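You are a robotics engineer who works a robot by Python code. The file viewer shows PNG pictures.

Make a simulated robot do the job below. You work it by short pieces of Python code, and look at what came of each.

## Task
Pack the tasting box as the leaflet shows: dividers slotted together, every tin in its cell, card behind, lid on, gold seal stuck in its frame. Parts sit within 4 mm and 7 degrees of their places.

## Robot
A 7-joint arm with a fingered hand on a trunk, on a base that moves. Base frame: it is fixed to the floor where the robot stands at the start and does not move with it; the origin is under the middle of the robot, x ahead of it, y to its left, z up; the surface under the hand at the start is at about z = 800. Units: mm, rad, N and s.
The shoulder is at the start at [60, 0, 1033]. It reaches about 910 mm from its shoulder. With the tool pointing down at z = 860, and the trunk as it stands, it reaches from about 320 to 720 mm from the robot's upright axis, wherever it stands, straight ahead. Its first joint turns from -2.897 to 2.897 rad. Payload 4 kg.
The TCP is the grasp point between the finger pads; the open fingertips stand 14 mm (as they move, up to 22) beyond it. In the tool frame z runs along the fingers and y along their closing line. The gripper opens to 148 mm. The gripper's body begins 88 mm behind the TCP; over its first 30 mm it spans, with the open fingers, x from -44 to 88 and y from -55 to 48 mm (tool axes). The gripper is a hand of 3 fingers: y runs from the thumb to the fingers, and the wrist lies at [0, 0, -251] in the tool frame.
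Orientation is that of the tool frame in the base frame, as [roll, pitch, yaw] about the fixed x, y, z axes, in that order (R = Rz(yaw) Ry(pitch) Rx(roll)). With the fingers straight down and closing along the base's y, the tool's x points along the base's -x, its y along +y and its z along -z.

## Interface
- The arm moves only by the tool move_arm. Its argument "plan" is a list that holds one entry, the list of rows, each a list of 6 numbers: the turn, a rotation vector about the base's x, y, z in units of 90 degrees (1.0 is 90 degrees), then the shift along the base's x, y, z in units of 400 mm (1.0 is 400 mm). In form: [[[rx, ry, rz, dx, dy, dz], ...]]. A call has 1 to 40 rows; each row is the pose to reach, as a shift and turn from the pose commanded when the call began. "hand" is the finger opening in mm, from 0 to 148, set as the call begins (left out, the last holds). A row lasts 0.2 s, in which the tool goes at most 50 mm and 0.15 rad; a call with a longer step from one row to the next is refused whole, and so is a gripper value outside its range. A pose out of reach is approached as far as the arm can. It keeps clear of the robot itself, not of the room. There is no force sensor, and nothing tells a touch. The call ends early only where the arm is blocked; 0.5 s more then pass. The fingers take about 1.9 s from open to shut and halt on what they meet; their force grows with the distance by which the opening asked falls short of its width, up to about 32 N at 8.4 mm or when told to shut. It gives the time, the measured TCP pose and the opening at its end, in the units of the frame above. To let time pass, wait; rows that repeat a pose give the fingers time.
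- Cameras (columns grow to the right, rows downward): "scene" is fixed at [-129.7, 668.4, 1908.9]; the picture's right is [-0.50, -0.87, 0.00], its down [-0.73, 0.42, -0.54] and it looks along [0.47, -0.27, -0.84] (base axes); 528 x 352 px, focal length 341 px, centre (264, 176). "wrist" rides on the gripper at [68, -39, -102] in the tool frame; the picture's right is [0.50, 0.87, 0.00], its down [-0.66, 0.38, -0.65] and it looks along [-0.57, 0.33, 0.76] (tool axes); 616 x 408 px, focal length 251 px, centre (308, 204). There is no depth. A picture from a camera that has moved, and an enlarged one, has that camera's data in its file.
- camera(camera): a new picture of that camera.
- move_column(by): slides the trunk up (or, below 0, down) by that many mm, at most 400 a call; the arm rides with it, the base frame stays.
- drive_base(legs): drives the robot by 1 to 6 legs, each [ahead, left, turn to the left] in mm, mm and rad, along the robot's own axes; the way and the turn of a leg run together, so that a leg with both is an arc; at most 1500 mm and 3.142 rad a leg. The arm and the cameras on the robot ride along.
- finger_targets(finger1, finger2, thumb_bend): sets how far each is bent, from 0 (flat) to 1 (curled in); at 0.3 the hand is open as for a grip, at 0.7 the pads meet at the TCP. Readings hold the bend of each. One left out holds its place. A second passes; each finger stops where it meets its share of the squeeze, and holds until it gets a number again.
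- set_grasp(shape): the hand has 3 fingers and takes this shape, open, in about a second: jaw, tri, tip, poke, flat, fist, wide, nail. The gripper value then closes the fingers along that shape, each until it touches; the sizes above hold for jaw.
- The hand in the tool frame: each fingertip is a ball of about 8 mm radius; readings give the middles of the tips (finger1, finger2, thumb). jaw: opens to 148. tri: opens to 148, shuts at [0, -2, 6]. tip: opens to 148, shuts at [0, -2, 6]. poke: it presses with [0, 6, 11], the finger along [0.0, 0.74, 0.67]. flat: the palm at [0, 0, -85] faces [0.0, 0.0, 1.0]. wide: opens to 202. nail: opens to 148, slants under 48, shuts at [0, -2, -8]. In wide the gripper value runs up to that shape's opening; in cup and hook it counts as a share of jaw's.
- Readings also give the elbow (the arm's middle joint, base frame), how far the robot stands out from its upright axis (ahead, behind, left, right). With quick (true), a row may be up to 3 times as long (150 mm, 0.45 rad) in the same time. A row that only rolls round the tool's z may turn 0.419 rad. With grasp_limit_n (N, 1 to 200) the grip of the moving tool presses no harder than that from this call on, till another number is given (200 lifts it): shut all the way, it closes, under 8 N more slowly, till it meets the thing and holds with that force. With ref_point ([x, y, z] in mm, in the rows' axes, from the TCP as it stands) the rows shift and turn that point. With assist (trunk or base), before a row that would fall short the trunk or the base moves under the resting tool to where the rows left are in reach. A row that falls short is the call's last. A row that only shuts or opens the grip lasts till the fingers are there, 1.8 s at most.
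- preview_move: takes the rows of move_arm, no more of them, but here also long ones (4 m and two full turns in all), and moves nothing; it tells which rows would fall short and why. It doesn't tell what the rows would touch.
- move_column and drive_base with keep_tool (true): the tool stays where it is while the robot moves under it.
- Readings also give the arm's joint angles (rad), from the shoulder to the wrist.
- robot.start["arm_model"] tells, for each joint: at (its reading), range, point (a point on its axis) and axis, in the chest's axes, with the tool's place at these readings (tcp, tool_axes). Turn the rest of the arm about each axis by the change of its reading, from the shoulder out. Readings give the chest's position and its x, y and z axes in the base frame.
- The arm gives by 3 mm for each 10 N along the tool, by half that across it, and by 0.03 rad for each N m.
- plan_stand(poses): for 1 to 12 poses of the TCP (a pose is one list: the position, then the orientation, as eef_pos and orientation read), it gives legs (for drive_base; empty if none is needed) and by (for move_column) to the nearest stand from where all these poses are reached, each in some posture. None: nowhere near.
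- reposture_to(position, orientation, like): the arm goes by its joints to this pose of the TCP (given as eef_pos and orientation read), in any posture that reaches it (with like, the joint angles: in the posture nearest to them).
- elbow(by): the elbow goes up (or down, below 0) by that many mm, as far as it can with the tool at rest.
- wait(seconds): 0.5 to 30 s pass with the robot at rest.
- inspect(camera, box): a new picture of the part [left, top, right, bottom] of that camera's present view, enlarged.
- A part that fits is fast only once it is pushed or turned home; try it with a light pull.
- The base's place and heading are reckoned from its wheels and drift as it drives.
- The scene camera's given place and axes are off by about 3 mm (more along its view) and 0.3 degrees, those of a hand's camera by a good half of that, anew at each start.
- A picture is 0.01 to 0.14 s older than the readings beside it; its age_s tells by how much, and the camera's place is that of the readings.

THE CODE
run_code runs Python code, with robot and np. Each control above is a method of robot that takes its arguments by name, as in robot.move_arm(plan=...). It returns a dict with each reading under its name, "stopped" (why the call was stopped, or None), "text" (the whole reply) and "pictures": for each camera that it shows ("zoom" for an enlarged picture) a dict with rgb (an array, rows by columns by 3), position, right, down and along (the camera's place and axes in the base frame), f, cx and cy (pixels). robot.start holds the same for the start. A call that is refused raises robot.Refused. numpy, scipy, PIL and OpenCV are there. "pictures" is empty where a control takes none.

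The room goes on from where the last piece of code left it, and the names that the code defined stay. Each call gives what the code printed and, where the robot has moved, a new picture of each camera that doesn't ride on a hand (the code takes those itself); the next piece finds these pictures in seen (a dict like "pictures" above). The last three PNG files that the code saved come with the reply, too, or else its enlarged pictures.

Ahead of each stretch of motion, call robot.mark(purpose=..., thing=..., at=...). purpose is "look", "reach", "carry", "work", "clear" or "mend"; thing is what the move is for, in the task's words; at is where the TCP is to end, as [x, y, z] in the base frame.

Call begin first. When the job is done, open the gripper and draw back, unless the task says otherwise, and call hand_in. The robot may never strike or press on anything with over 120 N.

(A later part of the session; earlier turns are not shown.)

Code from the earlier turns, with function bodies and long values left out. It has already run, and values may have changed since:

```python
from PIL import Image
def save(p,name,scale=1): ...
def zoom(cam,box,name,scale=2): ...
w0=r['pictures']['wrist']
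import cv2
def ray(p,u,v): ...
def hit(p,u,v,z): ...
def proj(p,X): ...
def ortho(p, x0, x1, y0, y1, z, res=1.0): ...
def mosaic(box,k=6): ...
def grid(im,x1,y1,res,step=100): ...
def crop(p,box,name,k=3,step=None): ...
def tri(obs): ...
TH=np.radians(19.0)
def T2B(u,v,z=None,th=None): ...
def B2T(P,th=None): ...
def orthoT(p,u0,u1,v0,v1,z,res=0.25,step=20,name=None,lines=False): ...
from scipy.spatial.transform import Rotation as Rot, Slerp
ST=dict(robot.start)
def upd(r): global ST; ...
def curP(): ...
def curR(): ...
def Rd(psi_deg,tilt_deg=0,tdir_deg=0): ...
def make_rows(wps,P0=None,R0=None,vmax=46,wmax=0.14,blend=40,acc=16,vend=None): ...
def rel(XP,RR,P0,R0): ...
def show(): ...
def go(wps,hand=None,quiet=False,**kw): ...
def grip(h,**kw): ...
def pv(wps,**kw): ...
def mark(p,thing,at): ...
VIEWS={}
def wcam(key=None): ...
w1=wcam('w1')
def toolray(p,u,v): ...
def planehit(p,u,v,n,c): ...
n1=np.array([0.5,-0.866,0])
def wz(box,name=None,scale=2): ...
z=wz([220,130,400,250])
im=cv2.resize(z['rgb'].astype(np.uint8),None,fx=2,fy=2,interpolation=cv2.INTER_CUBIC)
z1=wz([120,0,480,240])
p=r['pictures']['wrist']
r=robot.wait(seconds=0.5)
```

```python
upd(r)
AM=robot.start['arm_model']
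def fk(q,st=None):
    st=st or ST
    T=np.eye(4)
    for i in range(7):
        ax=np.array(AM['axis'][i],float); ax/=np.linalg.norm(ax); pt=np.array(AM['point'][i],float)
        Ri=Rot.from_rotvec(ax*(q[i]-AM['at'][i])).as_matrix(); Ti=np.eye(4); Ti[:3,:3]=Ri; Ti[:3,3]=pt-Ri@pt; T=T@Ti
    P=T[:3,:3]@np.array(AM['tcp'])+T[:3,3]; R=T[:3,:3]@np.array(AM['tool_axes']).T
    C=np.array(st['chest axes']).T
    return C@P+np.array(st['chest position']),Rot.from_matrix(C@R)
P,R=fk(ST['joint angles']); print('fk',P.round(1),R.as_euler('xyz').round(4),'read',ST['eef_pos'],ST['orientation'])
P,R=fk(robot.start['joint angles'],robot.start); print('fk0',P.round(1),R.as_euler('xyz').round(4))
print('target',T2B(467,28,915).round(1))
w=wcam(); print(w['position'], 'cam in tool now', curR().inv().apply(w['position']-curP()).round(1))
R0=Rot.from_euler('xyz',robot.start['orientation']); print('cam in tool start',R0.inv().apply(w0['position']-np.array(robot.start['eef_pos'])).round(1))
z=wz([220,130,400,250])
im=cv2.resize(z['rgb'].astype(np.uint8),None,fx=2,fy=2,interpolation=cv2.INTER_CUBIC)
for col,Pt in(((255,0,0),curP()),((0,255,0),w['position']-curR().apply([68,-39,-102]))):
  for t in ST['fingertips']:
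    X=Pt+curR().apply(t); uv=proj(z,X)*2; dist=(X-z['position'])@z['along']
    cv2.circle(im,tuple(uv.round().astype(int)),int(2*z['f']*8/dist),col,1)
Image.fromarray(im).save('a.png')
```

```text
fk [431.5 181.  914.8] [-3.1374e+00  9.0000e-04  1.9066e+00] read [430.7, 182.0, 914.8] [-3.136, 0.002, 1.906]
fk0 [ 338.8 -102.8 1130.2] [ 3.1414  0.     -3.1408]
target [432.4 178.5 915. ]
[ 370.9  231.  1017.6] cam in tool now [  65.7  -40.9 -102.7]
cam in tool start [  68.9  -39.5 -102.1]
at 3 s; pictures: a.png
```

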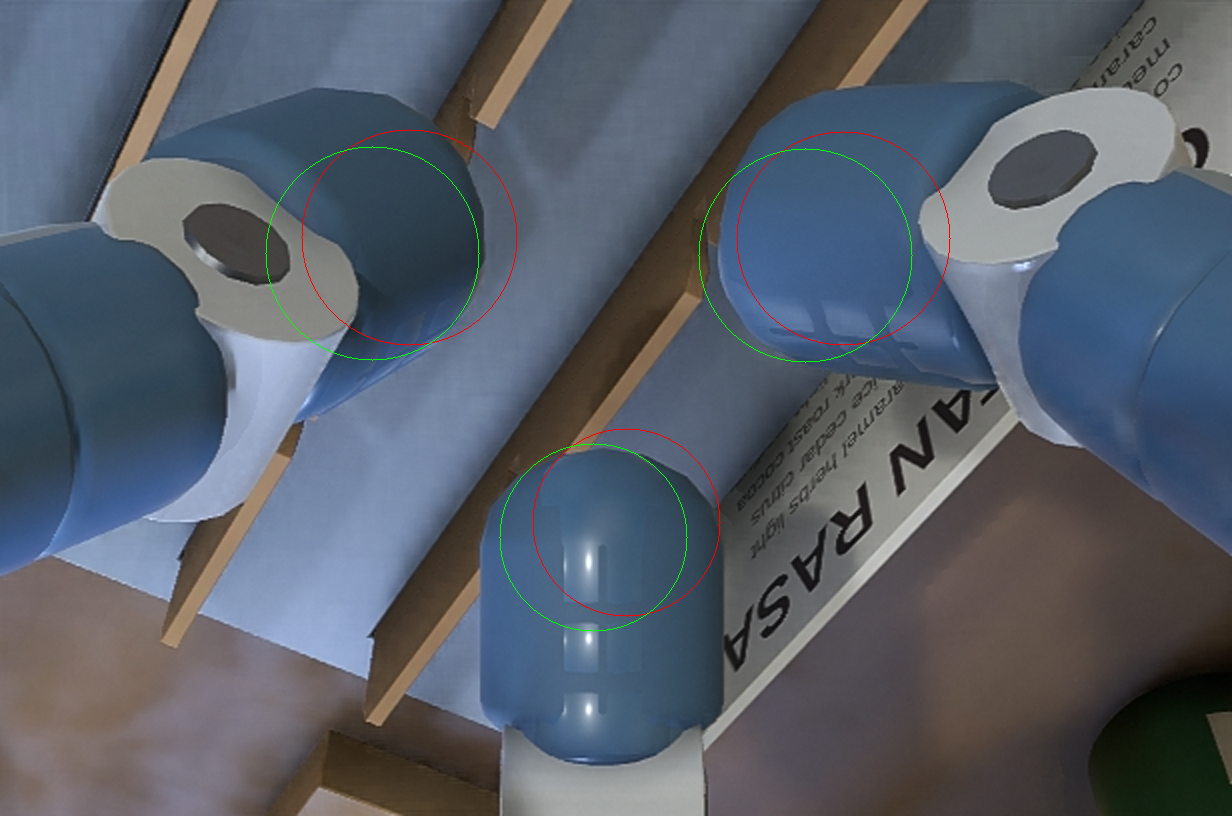

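```python
def camR(p):
    M=np.stack([p['right'],p['down'],p['along']],1); U,_,Vt=np.linalg.svd(M); return Rot.from_matrix(U@Vt)
RC=Rot.from_matrix(np.diag([-1.,1,-1])).inv()*camR(w0)   # camera in tool
CC=np.array([68.0,-39.26,-102.0])
print(RC.as_matrix().T.round(4))
POSE={}
def poseof(p):
    R=camR(p)*RC.inv(); return np.array(p['position'])-R.apply(CC),R
def sync():
    p=robot.camera(camera='wrist')['pictures']['wrist']; POSE['P'],POSE['R']=poseof(p); p['P'],p['R']=POSE['P'],POSE['R']; POSE['pic']=p; return p
def curP(): return POSE['P'].copy()
def curR(): return POSE['R']
LOG=[]
def upd(r):
    for k,v in r.items():
        if k!='pictures': ST[k]=v
    if 'eef_pos' in r:
        sync(); LOG.append((np.array(r['eef_pos']),r['orientation'],curP(),curR(),r['joint angles']))
    return r
def wcam(key=None):
    p=sync()
    if key: VIEWS[key]=p
    return p
def wz(box,name=None,scale=2):
    p=robot.inspect(camera='wrist',box=box)['pictures']['zoom']; p['P'],p['R']=poseof(p)
    if name: save(p,name,scale)
    return p
def show():
    R=curR().as_matrix(); y=R[:,1]
    print('t',ST['time'],'T',B2T(curP()).round(1),'read-cam',B2T(np.array(ST['eef_pos'])-curP()).round(1),'psi %.2f'%(np.degrees(np.arctan2(y[1],y[0])-TH)),'zaxisT',B2T(R[:,2]).round(4),'open',ST['opening'],'q',ST['joint angles'],'stop',ST.get('stopped'))
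def wmosaic(k=3):
    p0=sync(); W,H=616,408
    out=np.zeros((H*k,W*k,3),np.uint8); big=dict(p0); big['f']=p0['f']*k; big['cx']=p0['cx']*k; big['cy']=p0['cy']*k
    bw,bh=W//k+6,H//k+4
    for y in np.linspace(0,H-bh,k).round().astype(int):
        for x in np.linspace(0,W-bw,k).round().astype(int):
            p=robot.inspect(camera='wrist',box=[int(x),int(y),int(x+bw),int(y+bh)])['pictures']['zoom']
            s=big['f']/p['f']
            M=np.array([[s,0,big['cx']-s*p['cx']+0.5*s-0.5],[0,s,big['cy']-s*p['cy']+0.5*s-0.5]])
            im=cv2.warpAffine(p['rgb'].astype(np.uint8),M,(out.shape[1],out.shape[0]),flags=cv2.INTER_CUBIC,borderMode=cv2.BORDER_REPLICATE)
            m=cv2.warpAffine(np.pad(np.ones((p['rgb'].shape[0]-4,p['rgb'].shape[1]-4),np.uint8),2),M,(out.shape[1],out.shape[0]),flags=cv2.INTER_NEAREST)
            out[m>0]=im[m>0]
    big['rgb']=out; return big
VIEWS['w1']=wmosaic()
show()
mark('reach','long divider',T2B(466.3,27.5,835))
go([(T2B(466.3,27.5,850),Rd(0)),(T2B(466.3,27.5,835),None,10)])
VIEWS['w2']=w2=wmosaic(); save(w2,'a.png',0.7)
_=orthoT(w2,400,560,-110,140,836,0.25,20,'b.png')
print(ST['fingertips'])
```

```text
[[ 4.985e-01  8.669e-01 -4.000e-04]
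 [-6.569e-01  3.774e-01 -6.526e-01]
 [-5.656e-01  3.256e-01  7.577e-01]]
t 3.4 T [465.1  29.5 915.7] read-cam [ 1.4  2.3 -0.9] psi 0.27 zaxisT [-0.0037 -0.003  -1.    ] open 21.3 q [-0.382, 0.318, 0.086, 1.934, -0.035, 0.895, 0.15] stop None
t 5.0 T [467.8  24.5 834.6] read-cam [-0.1  3.8  0.3] psi -0.19 zaxisT [ 0.0025  0.0039 -1.    ] open 21.7 q [-0.38, 0.468, 0.075, 2.009, -0.047, 0.665, 0.157] stop None
[[17.2, 8.9, 6.2], [-16.4, 9.1, 5.5], [0.1, -19.4, 5.7]]
at 5 s; pictures: scene, a.png, b.png
```

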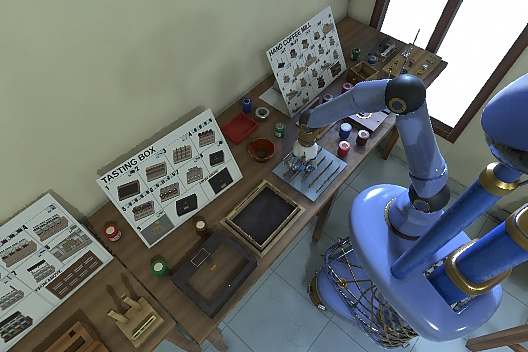

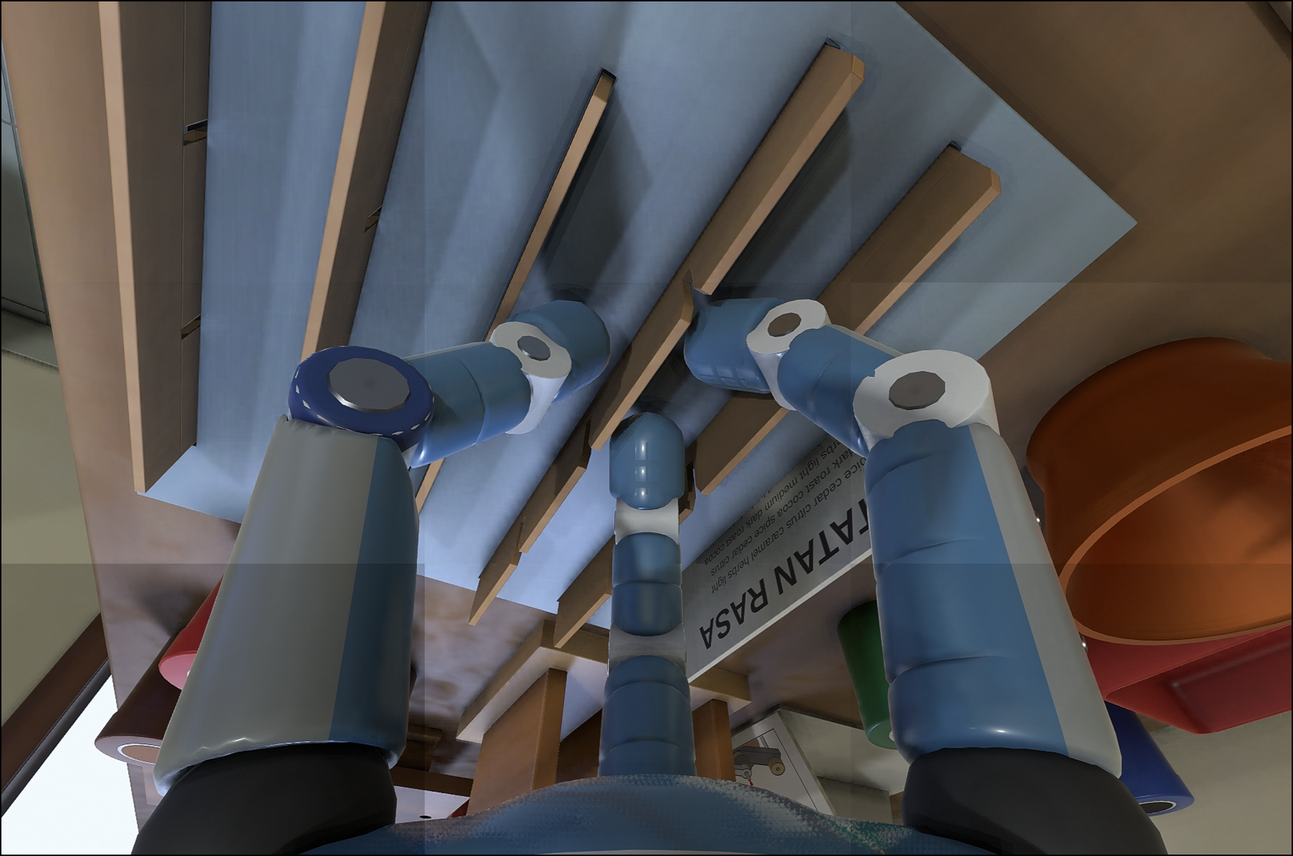

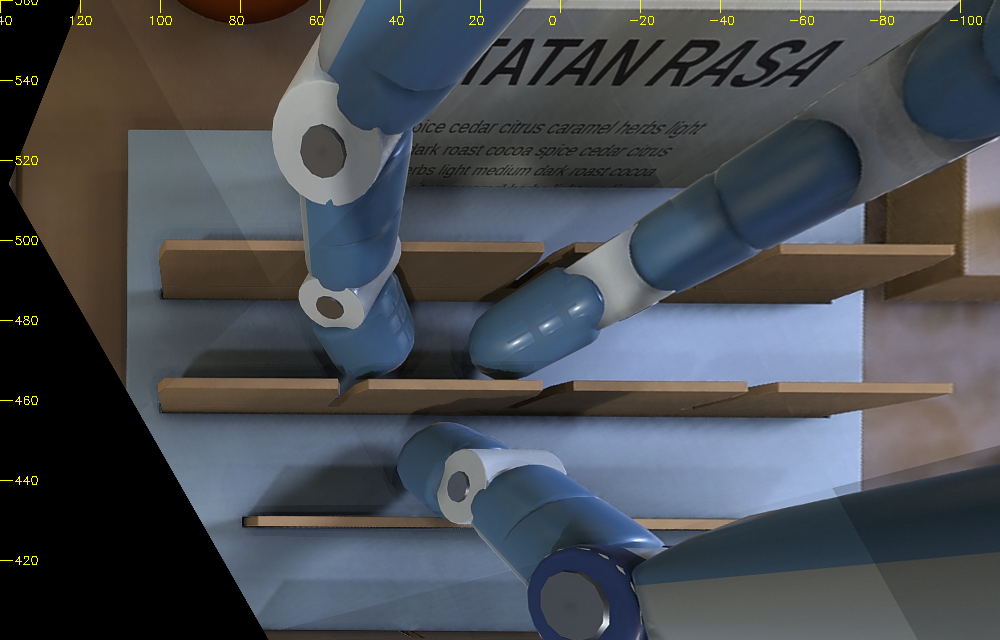

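```python
CMD={'P':T2B(468.2,26.0,834.3)}
grip(0,grasp_limit_n=15); show()
VIEWS['w3']=w3=wmosaic(); save(w3,'a.png',0.7)
_=orthoT(w3,400,560,-110,140,836,0.25,20,'b.png')
```

```text
opening 0.1 tips [[6.5, 5.1, 6.1], [-6.0, 4.9, 6.6], [-0.1, -8.0, 6.1]] stop None
t 6.3 T [467.3  24.6 834.8] read-cam [-0.1  3.8  0.3] psi -0.18 zaxisT [ 0.0028  0.004  -1.    ] open 0.1 q [-0.379, 0.466, 0.075, 2.009, -0.047, 0.665, 0.157] stop None
at 6 s; pictures: scene, a.png, b.png
```

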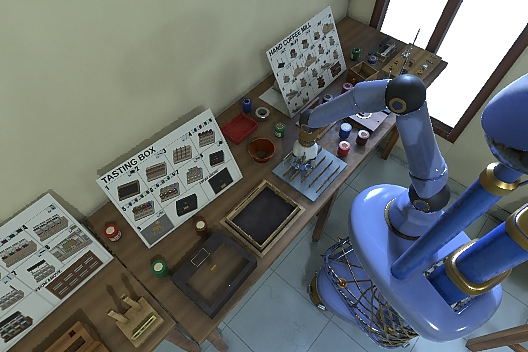

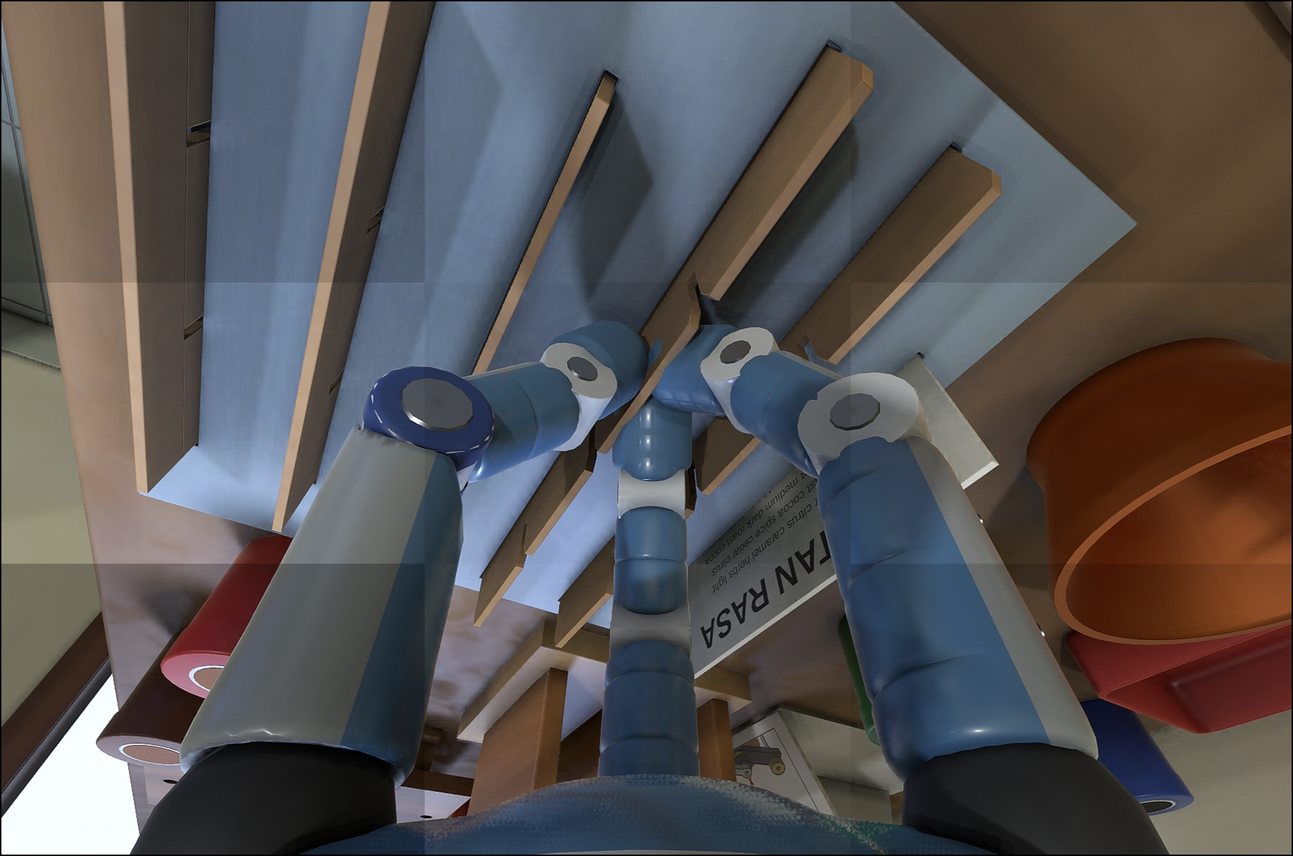

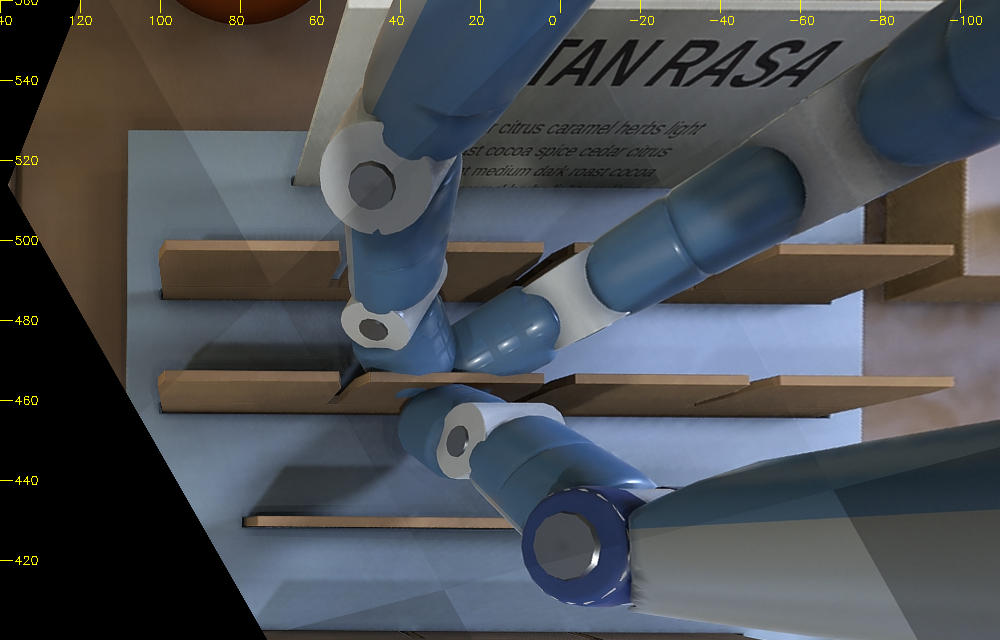

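```python
mark('carry','long divider',T2B(475,296,835))
go([(T2B(467.3,24.6,850),None,10),(T2B(467.3,24.6,882),None)])
VIEWS['w4']=w4=wmosaic(); save(w4,'a.png',0.7)
_=orthoT(w4,400,560,-110,140,curP()[2]+1.2,0.25,20,'b.png')
print(ST['fingertips'])
zoom('scene',[270,120,350,190],'c.png')
```

```text
t 7.5 T [467.3  24.8 883.1] read-cam [ 1.   1.5 -0.8] psi -0.26 zaxisT [ 0.0033  0.0036 -1.    ] open 0.3 q [-0.37, 0.372, 0.084, 1.974, -0.037, 0.792, 0.147] stop None
[[6.1, 5.3, 4.7], [-5.6, 4.9, 5.1], [-0.1, -8.0, 6.1]]
at 8 s; pictures: scene, a.png, b.png, c.png
```

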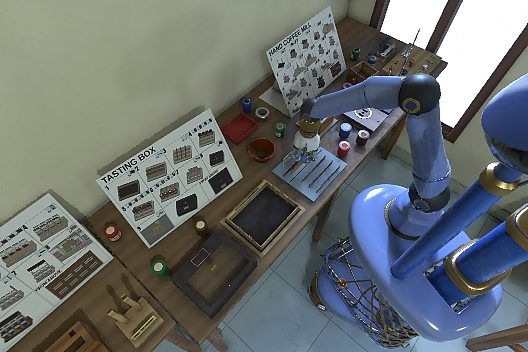

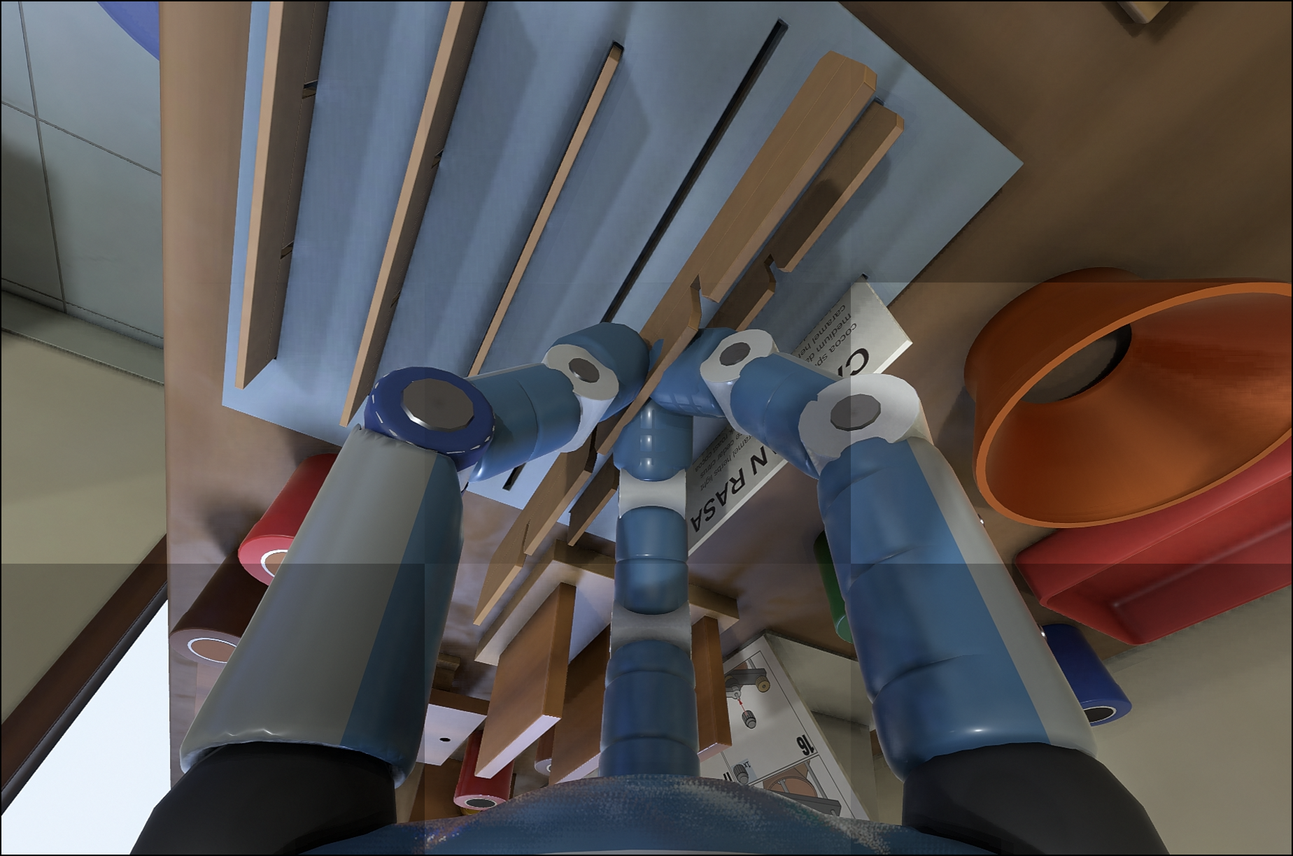

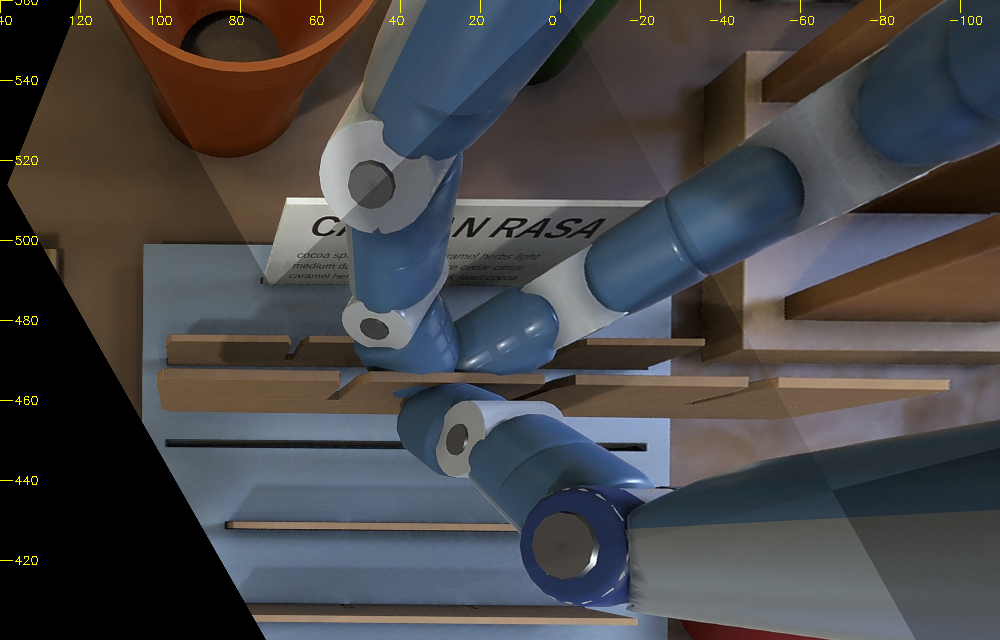

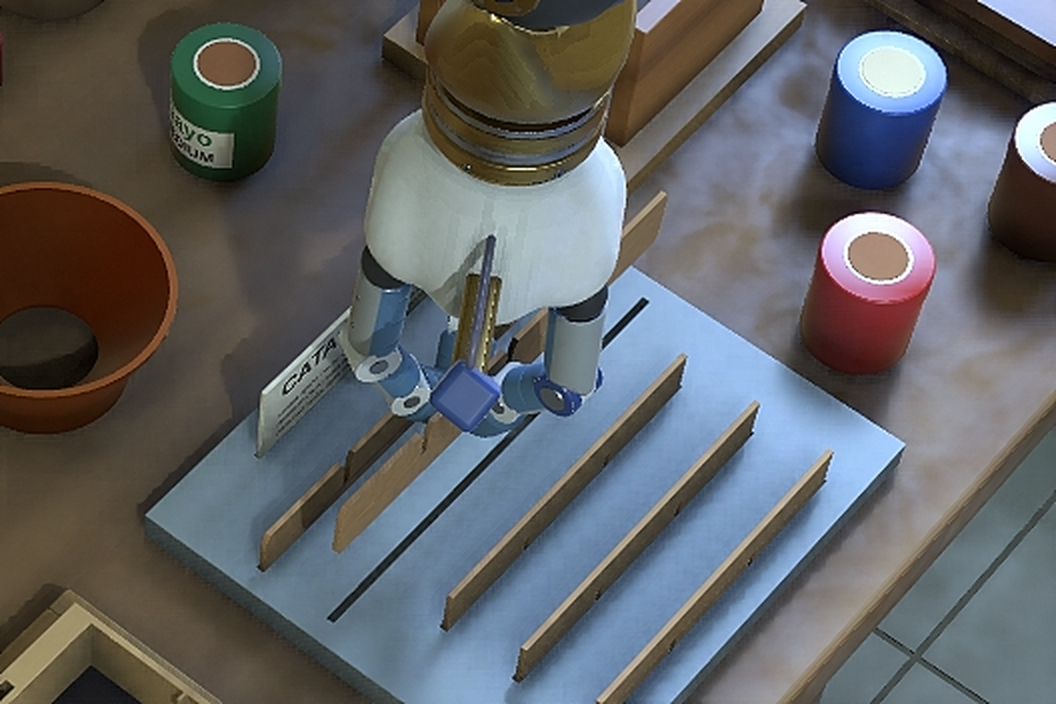

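```python
go([(T2B(475.5,294.5,885),Rd(0.3)),(T2B(475.5,294.5,872),None,12)],blend=12)
VIEWS['w5']=w5=wmosaic(); save(w5,'a.png',0.7)
_=orthoT(w5,350,550,150,400,835,0.2,20,'b.png')
zoom('scene',[215,160,325,243],'c.png')
```

```text
t 9.9 T [474.7 293.8 870.3] read-cam [ 2.   1.  -0.1] psi 0.20 zaxisT [ 0.0012 -0.0029 -1.    ] open 0.2 q [-0.878, 0.674, 0.147, 1.503, -0.112, 0.972, 0.721] stop None
at 10 s; pictures: scene, a.png, b.png, c.png
```

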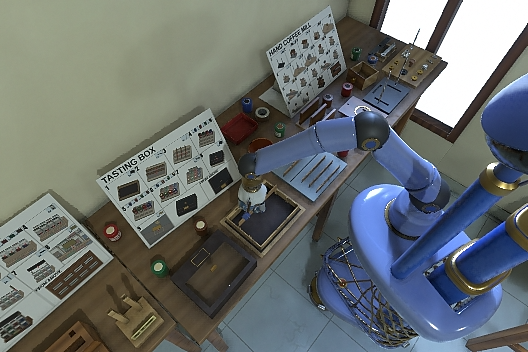

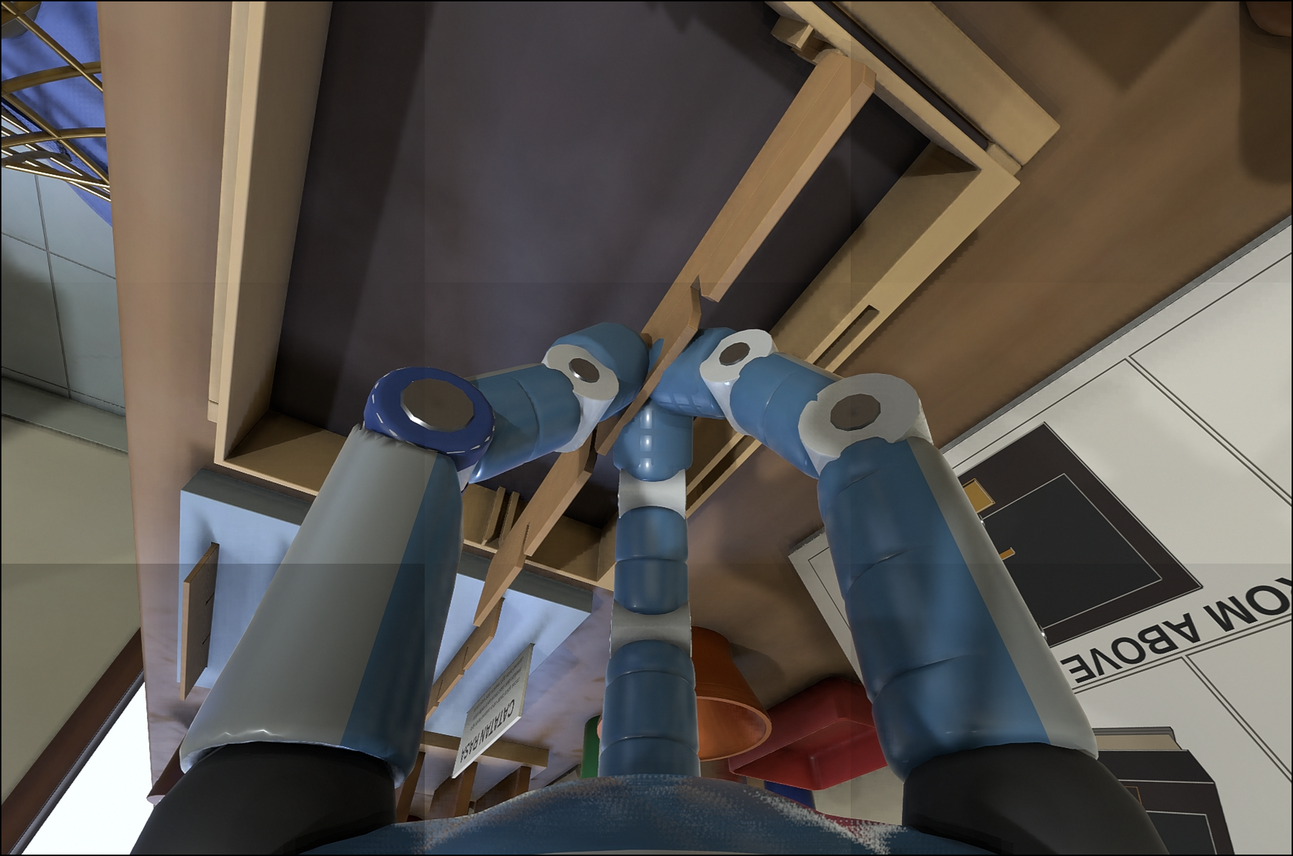

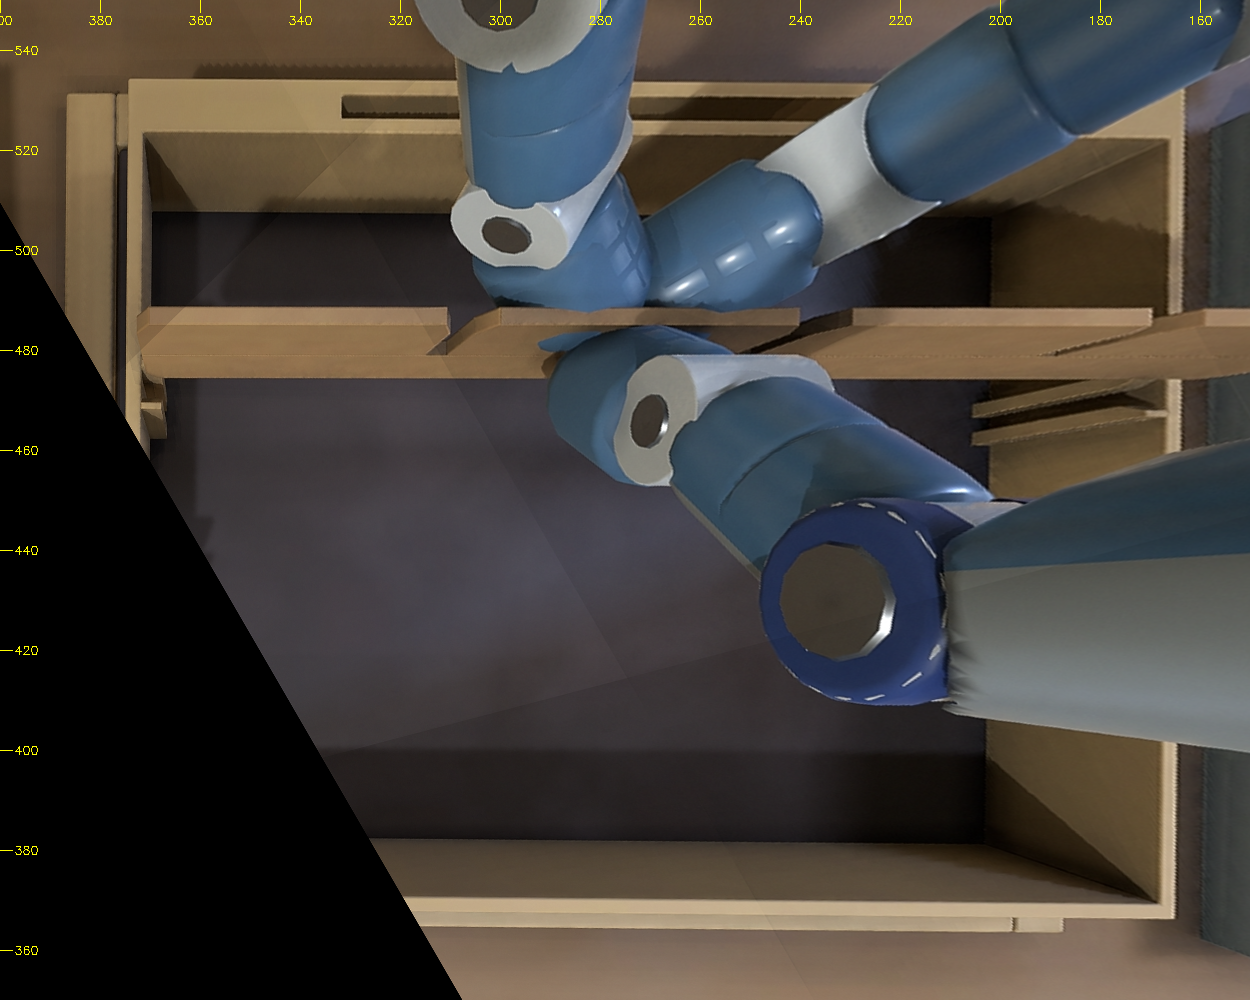

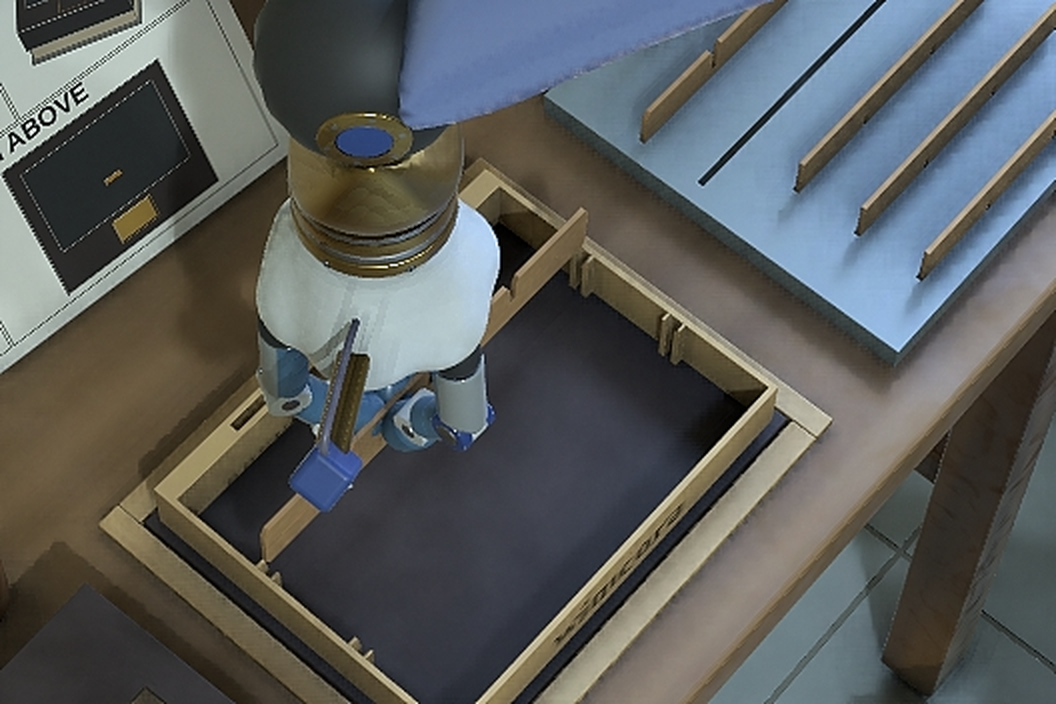

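```python
def sz(box):
    return robot.inspect(camera='scene',box=box)['pictures']['zoom']
def panel(items,name,size=560):
    """items: (picture, centre point in base, half width mm, [polylines in base])"""
    outs=[]
    for p,C,hw,lines in items:
        c=proj(p,C); d=(np.array(C)-p['position'])@p['along']; h=hw*p['f']/d; s=size/(2*h)
        M=np.array([[s,0,size/2-s*c[0]+0.5*s-0.5],[0,s,size/2-s*c[1]+0.5*s-0.5]])
        im=cv2.warpAffine(np.asarray(p['rgb']).astype(np.uint8),M,(size,size),flags=cv2.INTER_CUBIC)
        for col,L in lines:
            uv=(proj(p,np.array(L))-c)*s+size/2-0.5
            cv2.polylines(im,[(uv*16).round().astype(np.int32)],False,col,1,cv2.LINE_AA,4)
        outs.append(im)
    rows=[np.hstack(outs[i:i+2]) if i+1<len(outs) else np.hstack([outs[i],outs[i]*0]) for i in range(0,len(outs),2)]
    Image.fromarray(np.vstack(rows)).save(name)
zl=wz([345,0,447,68],'a.png')
zr=wz([200,235,302,303],'b.png')
s1=sz([232,175,290,240]); 
panel([(s1,T2B(473,371,848),35,[]),(s1,T2B(473,171,848),35,[])],'c.png')
```

```text
at 10 s; pictures: a.png, b.png, c.png
```

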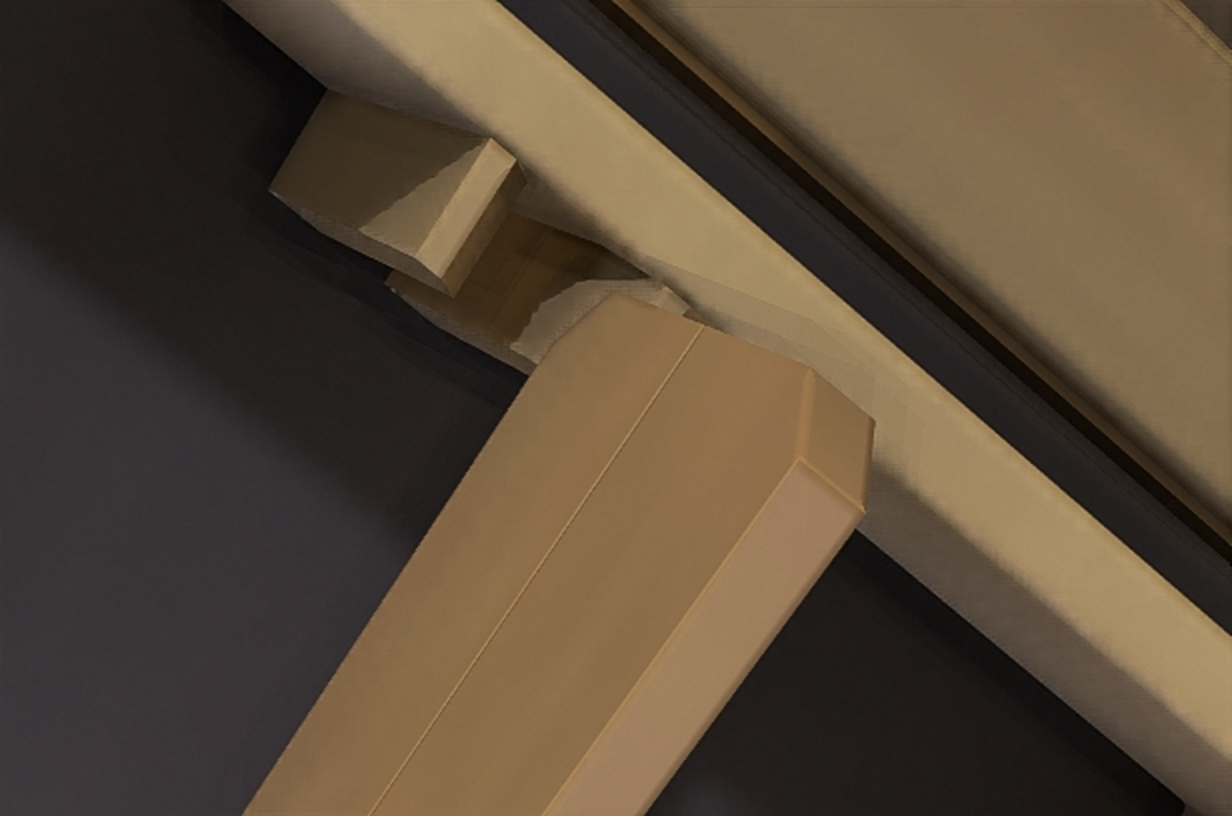

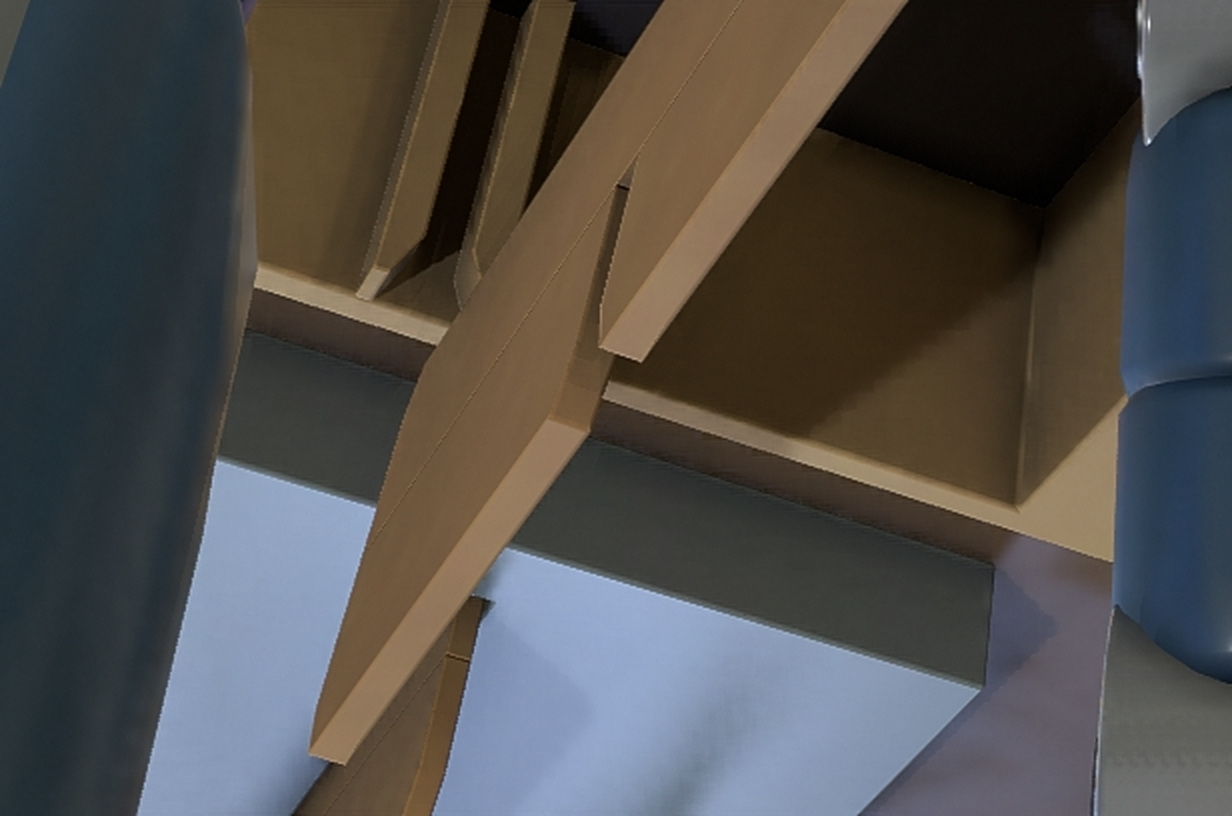

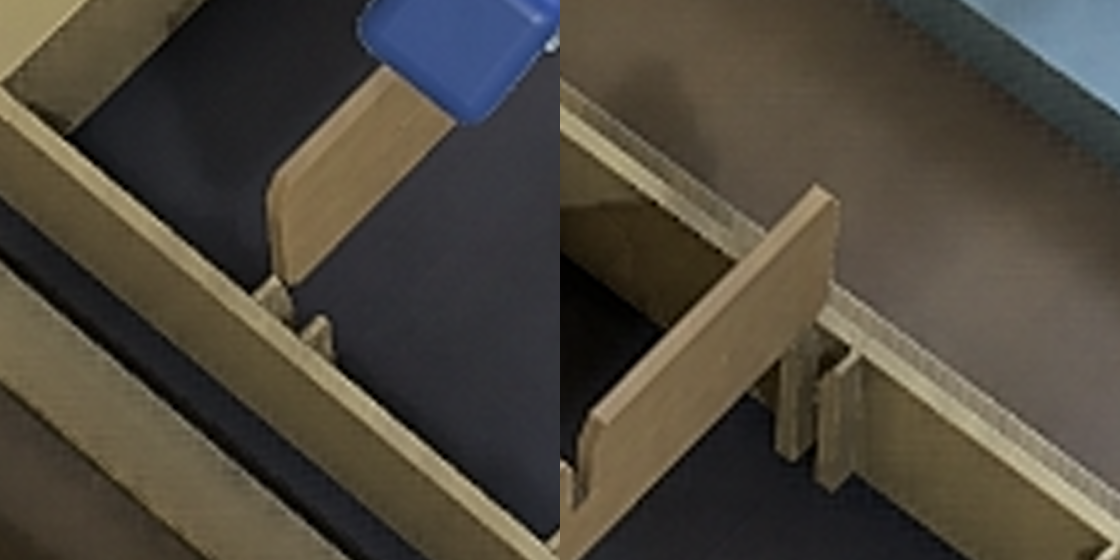

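```python
from scipy.optimize import least_squares
def H2(p,a,b,z,s=2): return B2T(hit(p,a/s,b/s,z)).round(2)
for z in (838,839):
    print('z',z)
    print(' BR inner',H2(zr,1017,510,z),' BL inner',H2(w5,979,170,z,0.7),' FR inner',H2(w5,228,459,z,0.7),'BL outer',H2(w5,1019,183,z,0.7),'FR outer',H2(w5,215,463,z,0.7))
    print(' left rib',[H2(zl,*q,z) for q in[(492,138),(516,160),(441,279),(417,257)]],'left back rib',[H2(zl,*q,z) for q in[(669,288),(690,308)]])
    print(' right rib',[H2(zr,*q,z) for q in[(357,294),(371,299),(388,270),(375,266)]])
print('floor rib',[(z,H2(zl,329,90,z),H2(zl,270,191,z),H2(zl,387,284,z),H2(zr,1043,208,z)) for z in(808,809,810)])
def TB3(P):
    P=np.asarray(P,float); Q=P.copy(); Q[...,0]=P[...,0]*np.cos(TH)-P[...,1]*np.sin(TH); Q[...,1]=P[...,0]*np.sin(TH)+P[...,1]*np.cos(TH); return Q
def dmodel(x):
    c=x[:3]; R=Rot.from_rotvec(x[3:6]); Hh,c1,c2,L=x[6:10]; t=1.5
    pts=np.array([[-t,L/2-c1,0],[-t,L/2,-c2],[-t,L/2,-Hh/2],[-t,L/2,-Hh+c2],[t,L/2-c1,0],[t,L/2,-c2],[-t,-L/2+c1,0],[t,-L/2+c1,0],[-t,-L/2,-Hh/2],[-t,-50.7+3.8,0],[-t,-50.7-3.8,0],[-t,-50.7-1.8,-Hh/2]])
    return TB3(R.apply(pts)+c)
obs=[(zl,800,460),(zl,809,368),(zl,703,324),(zl,612,293),(zl,864,512),(zl,875,420),(zr,310,752),(zr,344,765),(zr,368,547),(zr,600,347),(zr,551,417),(zr,616,185)]
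def res(x):
    P=dmodel(x); return np.r_[np.concatenate([proj(p,P[i])*2-[a,b] for i,(p,a,b) in enumerate(obs)]),(x[9]-198.5)*5]
s=least_squares(res,[473,271,871.5,0,0,0,29,2,4,198.5]); print(s.x.round(3)); print(s.fun.round(1))
x5=s.x; print(B2T(dmodel(x5)).round(1))
```

```text
z 838
 BR inner [520.31 170.28 838.  ]  BL inner [520.77 370.82 838.  ]  FR inner [371.9  174.38 838.  ] BL outer [531.57 373.73 838.  ] FR outer [367.98 169.8  838.  ]
 left rib [array([467.6 , 371.67, 838.  ]), array([468.76, 371.62, 838.  ]), array([468.75, 367.64, 838.  ]), array([467.57, 367.7 , 838.  ])] left back rib [array([476.1 , 371.59, 838.  ]), array([477.19, 371.53, 838.  ])]
 right rib [array([466.06, 171.19, 838.  ]), array([467.14, 171.12, 838.  ]), array([467.08, 175.07, 838.  ]), array([466.11, 175.05, 838.  ])]
z 839
 BR inner [519.68 171.71 839.  ]  BL inner [520.13 370.75 839.  ]  FR inner [372.37 175.78 839.  ] BL outer [530.85 373.64 839.  ] FR outer [368.48 171.23 839.  ]
 left rib [array([467.36, 371.6 , 839.  ]), array([468.51, 371.55, 839.  ]), array([468.5 , 367.59, 839.  ]), array([467.33, 367.66, 839.  ])] left back rib [array([475.8 , 371.52, 839.  ]), array([476.88, 371.46, 839.  ])]
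 right rib [array([465.83, 172.61, 839.  ]), array([466.9 , 172.55, 839.  ]), array([466.84, 176.46, 839.  ]), array([465.88, 176.45, 839.  ])]
floor rib [(808, array([467.71, 371.57, 808.  ]), array([467.73, 367.56, 808.  ]), array([474.33, 367.56, 808.  ]), array([520.51, 170.17, 808.  ])), (809, array([467.51, 371.51, 809.  ]), array([467.53, 367.53, 809.  ]), array([474.09, 367.52, 809.  ]), array([519.98, 171.33, 809.  ])), (810, array([467.31, 371.46, 810.  ]), array([467.33, 367.49, 810.  ]), array([473.86, 367.49, 810.  ]), array([519.46, 172.5 , 810.  ]))]
[ 4.72266e+02  2.70851e+02  8.73580e+02 -1.00000e-03 -4.10000e-02
 -1.00000e-03  3.12760e+01  1.99400e+00  4.21300e+00  1.98258e+02]
[-7.  -6.  -5.9 -5.7 -3.4  0.   1.8 -0.8  8.9  7.   5.9  6.7 -2.4  0.1
  8.4  0.9 -3.6  6.6 -2.1 -1.6 -3.3 -1.3  3.4 -6.1 -1.2]
[[470.9 368.  873.4]
 [471.  370.  869.2]
 [471.5 370.  857.8]
 [472.  370.  846.4]
 [473.9 368.  873.5]
 [474.  370.  869.3]
 [470.7 173.7 873.6]
 [473.7 173.7 873.7]
 [471.3 171.7 858. ]
 [470.7 224.  873.6]
 [470.7 216.4 873.6]
 [471.4 218.3 857.9]]
at 10 s; pictures: none, as the robot has not moved
```

```python
def nudge(du,dv,dz,dpsi=0,v=8,rot=None,**kw):
    R=Rot.from_rotvec([0,0,np.radians(dpsi)])*curR()
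    if rot is not None: R=Rot.from_rotvec(TB3(rot))*R
    return go([(curP()+T2B(du,dv,dz),R,v)],**kw)
Pa,Ra=curP(),curR()
Dtool=Ra.inv().apply(dmodel(x5)-Pa)
nudge(-1.4,0.6,-3.5,-0.4)
print(B2T(curR().apply(Dtool)+curP()).round(1)[[0,3,6,8]])
zl=wz([345,0,447,68],'a.png')
zr=wz([200,235,302,303],'b.png')
s1=sz([232,175,290,240]); 
panel([(s1,T2B(473,371,848),35,[]),(s1,T2B(473,171,848),35,[])],'c.png')
```

```text
t 10.4 T [473.7 294.8 866.8] read-cam [0.8 2.1 0.8] psi 0.25 zaxisT [ 0.0018 -0.0012 -1.    ] open 0.2 q [-0.88, 0.675, 0.147, 1.511, -0.112, 0.962, 0.723] stop None
[[469.8 369.  870. ]
 [471.  371.  842.9]
 [469.8 174.7 869.8]
 [470.4 172.7 854.2]]
at 10 s; pictures: scene, a.png, b.png, c.png
```

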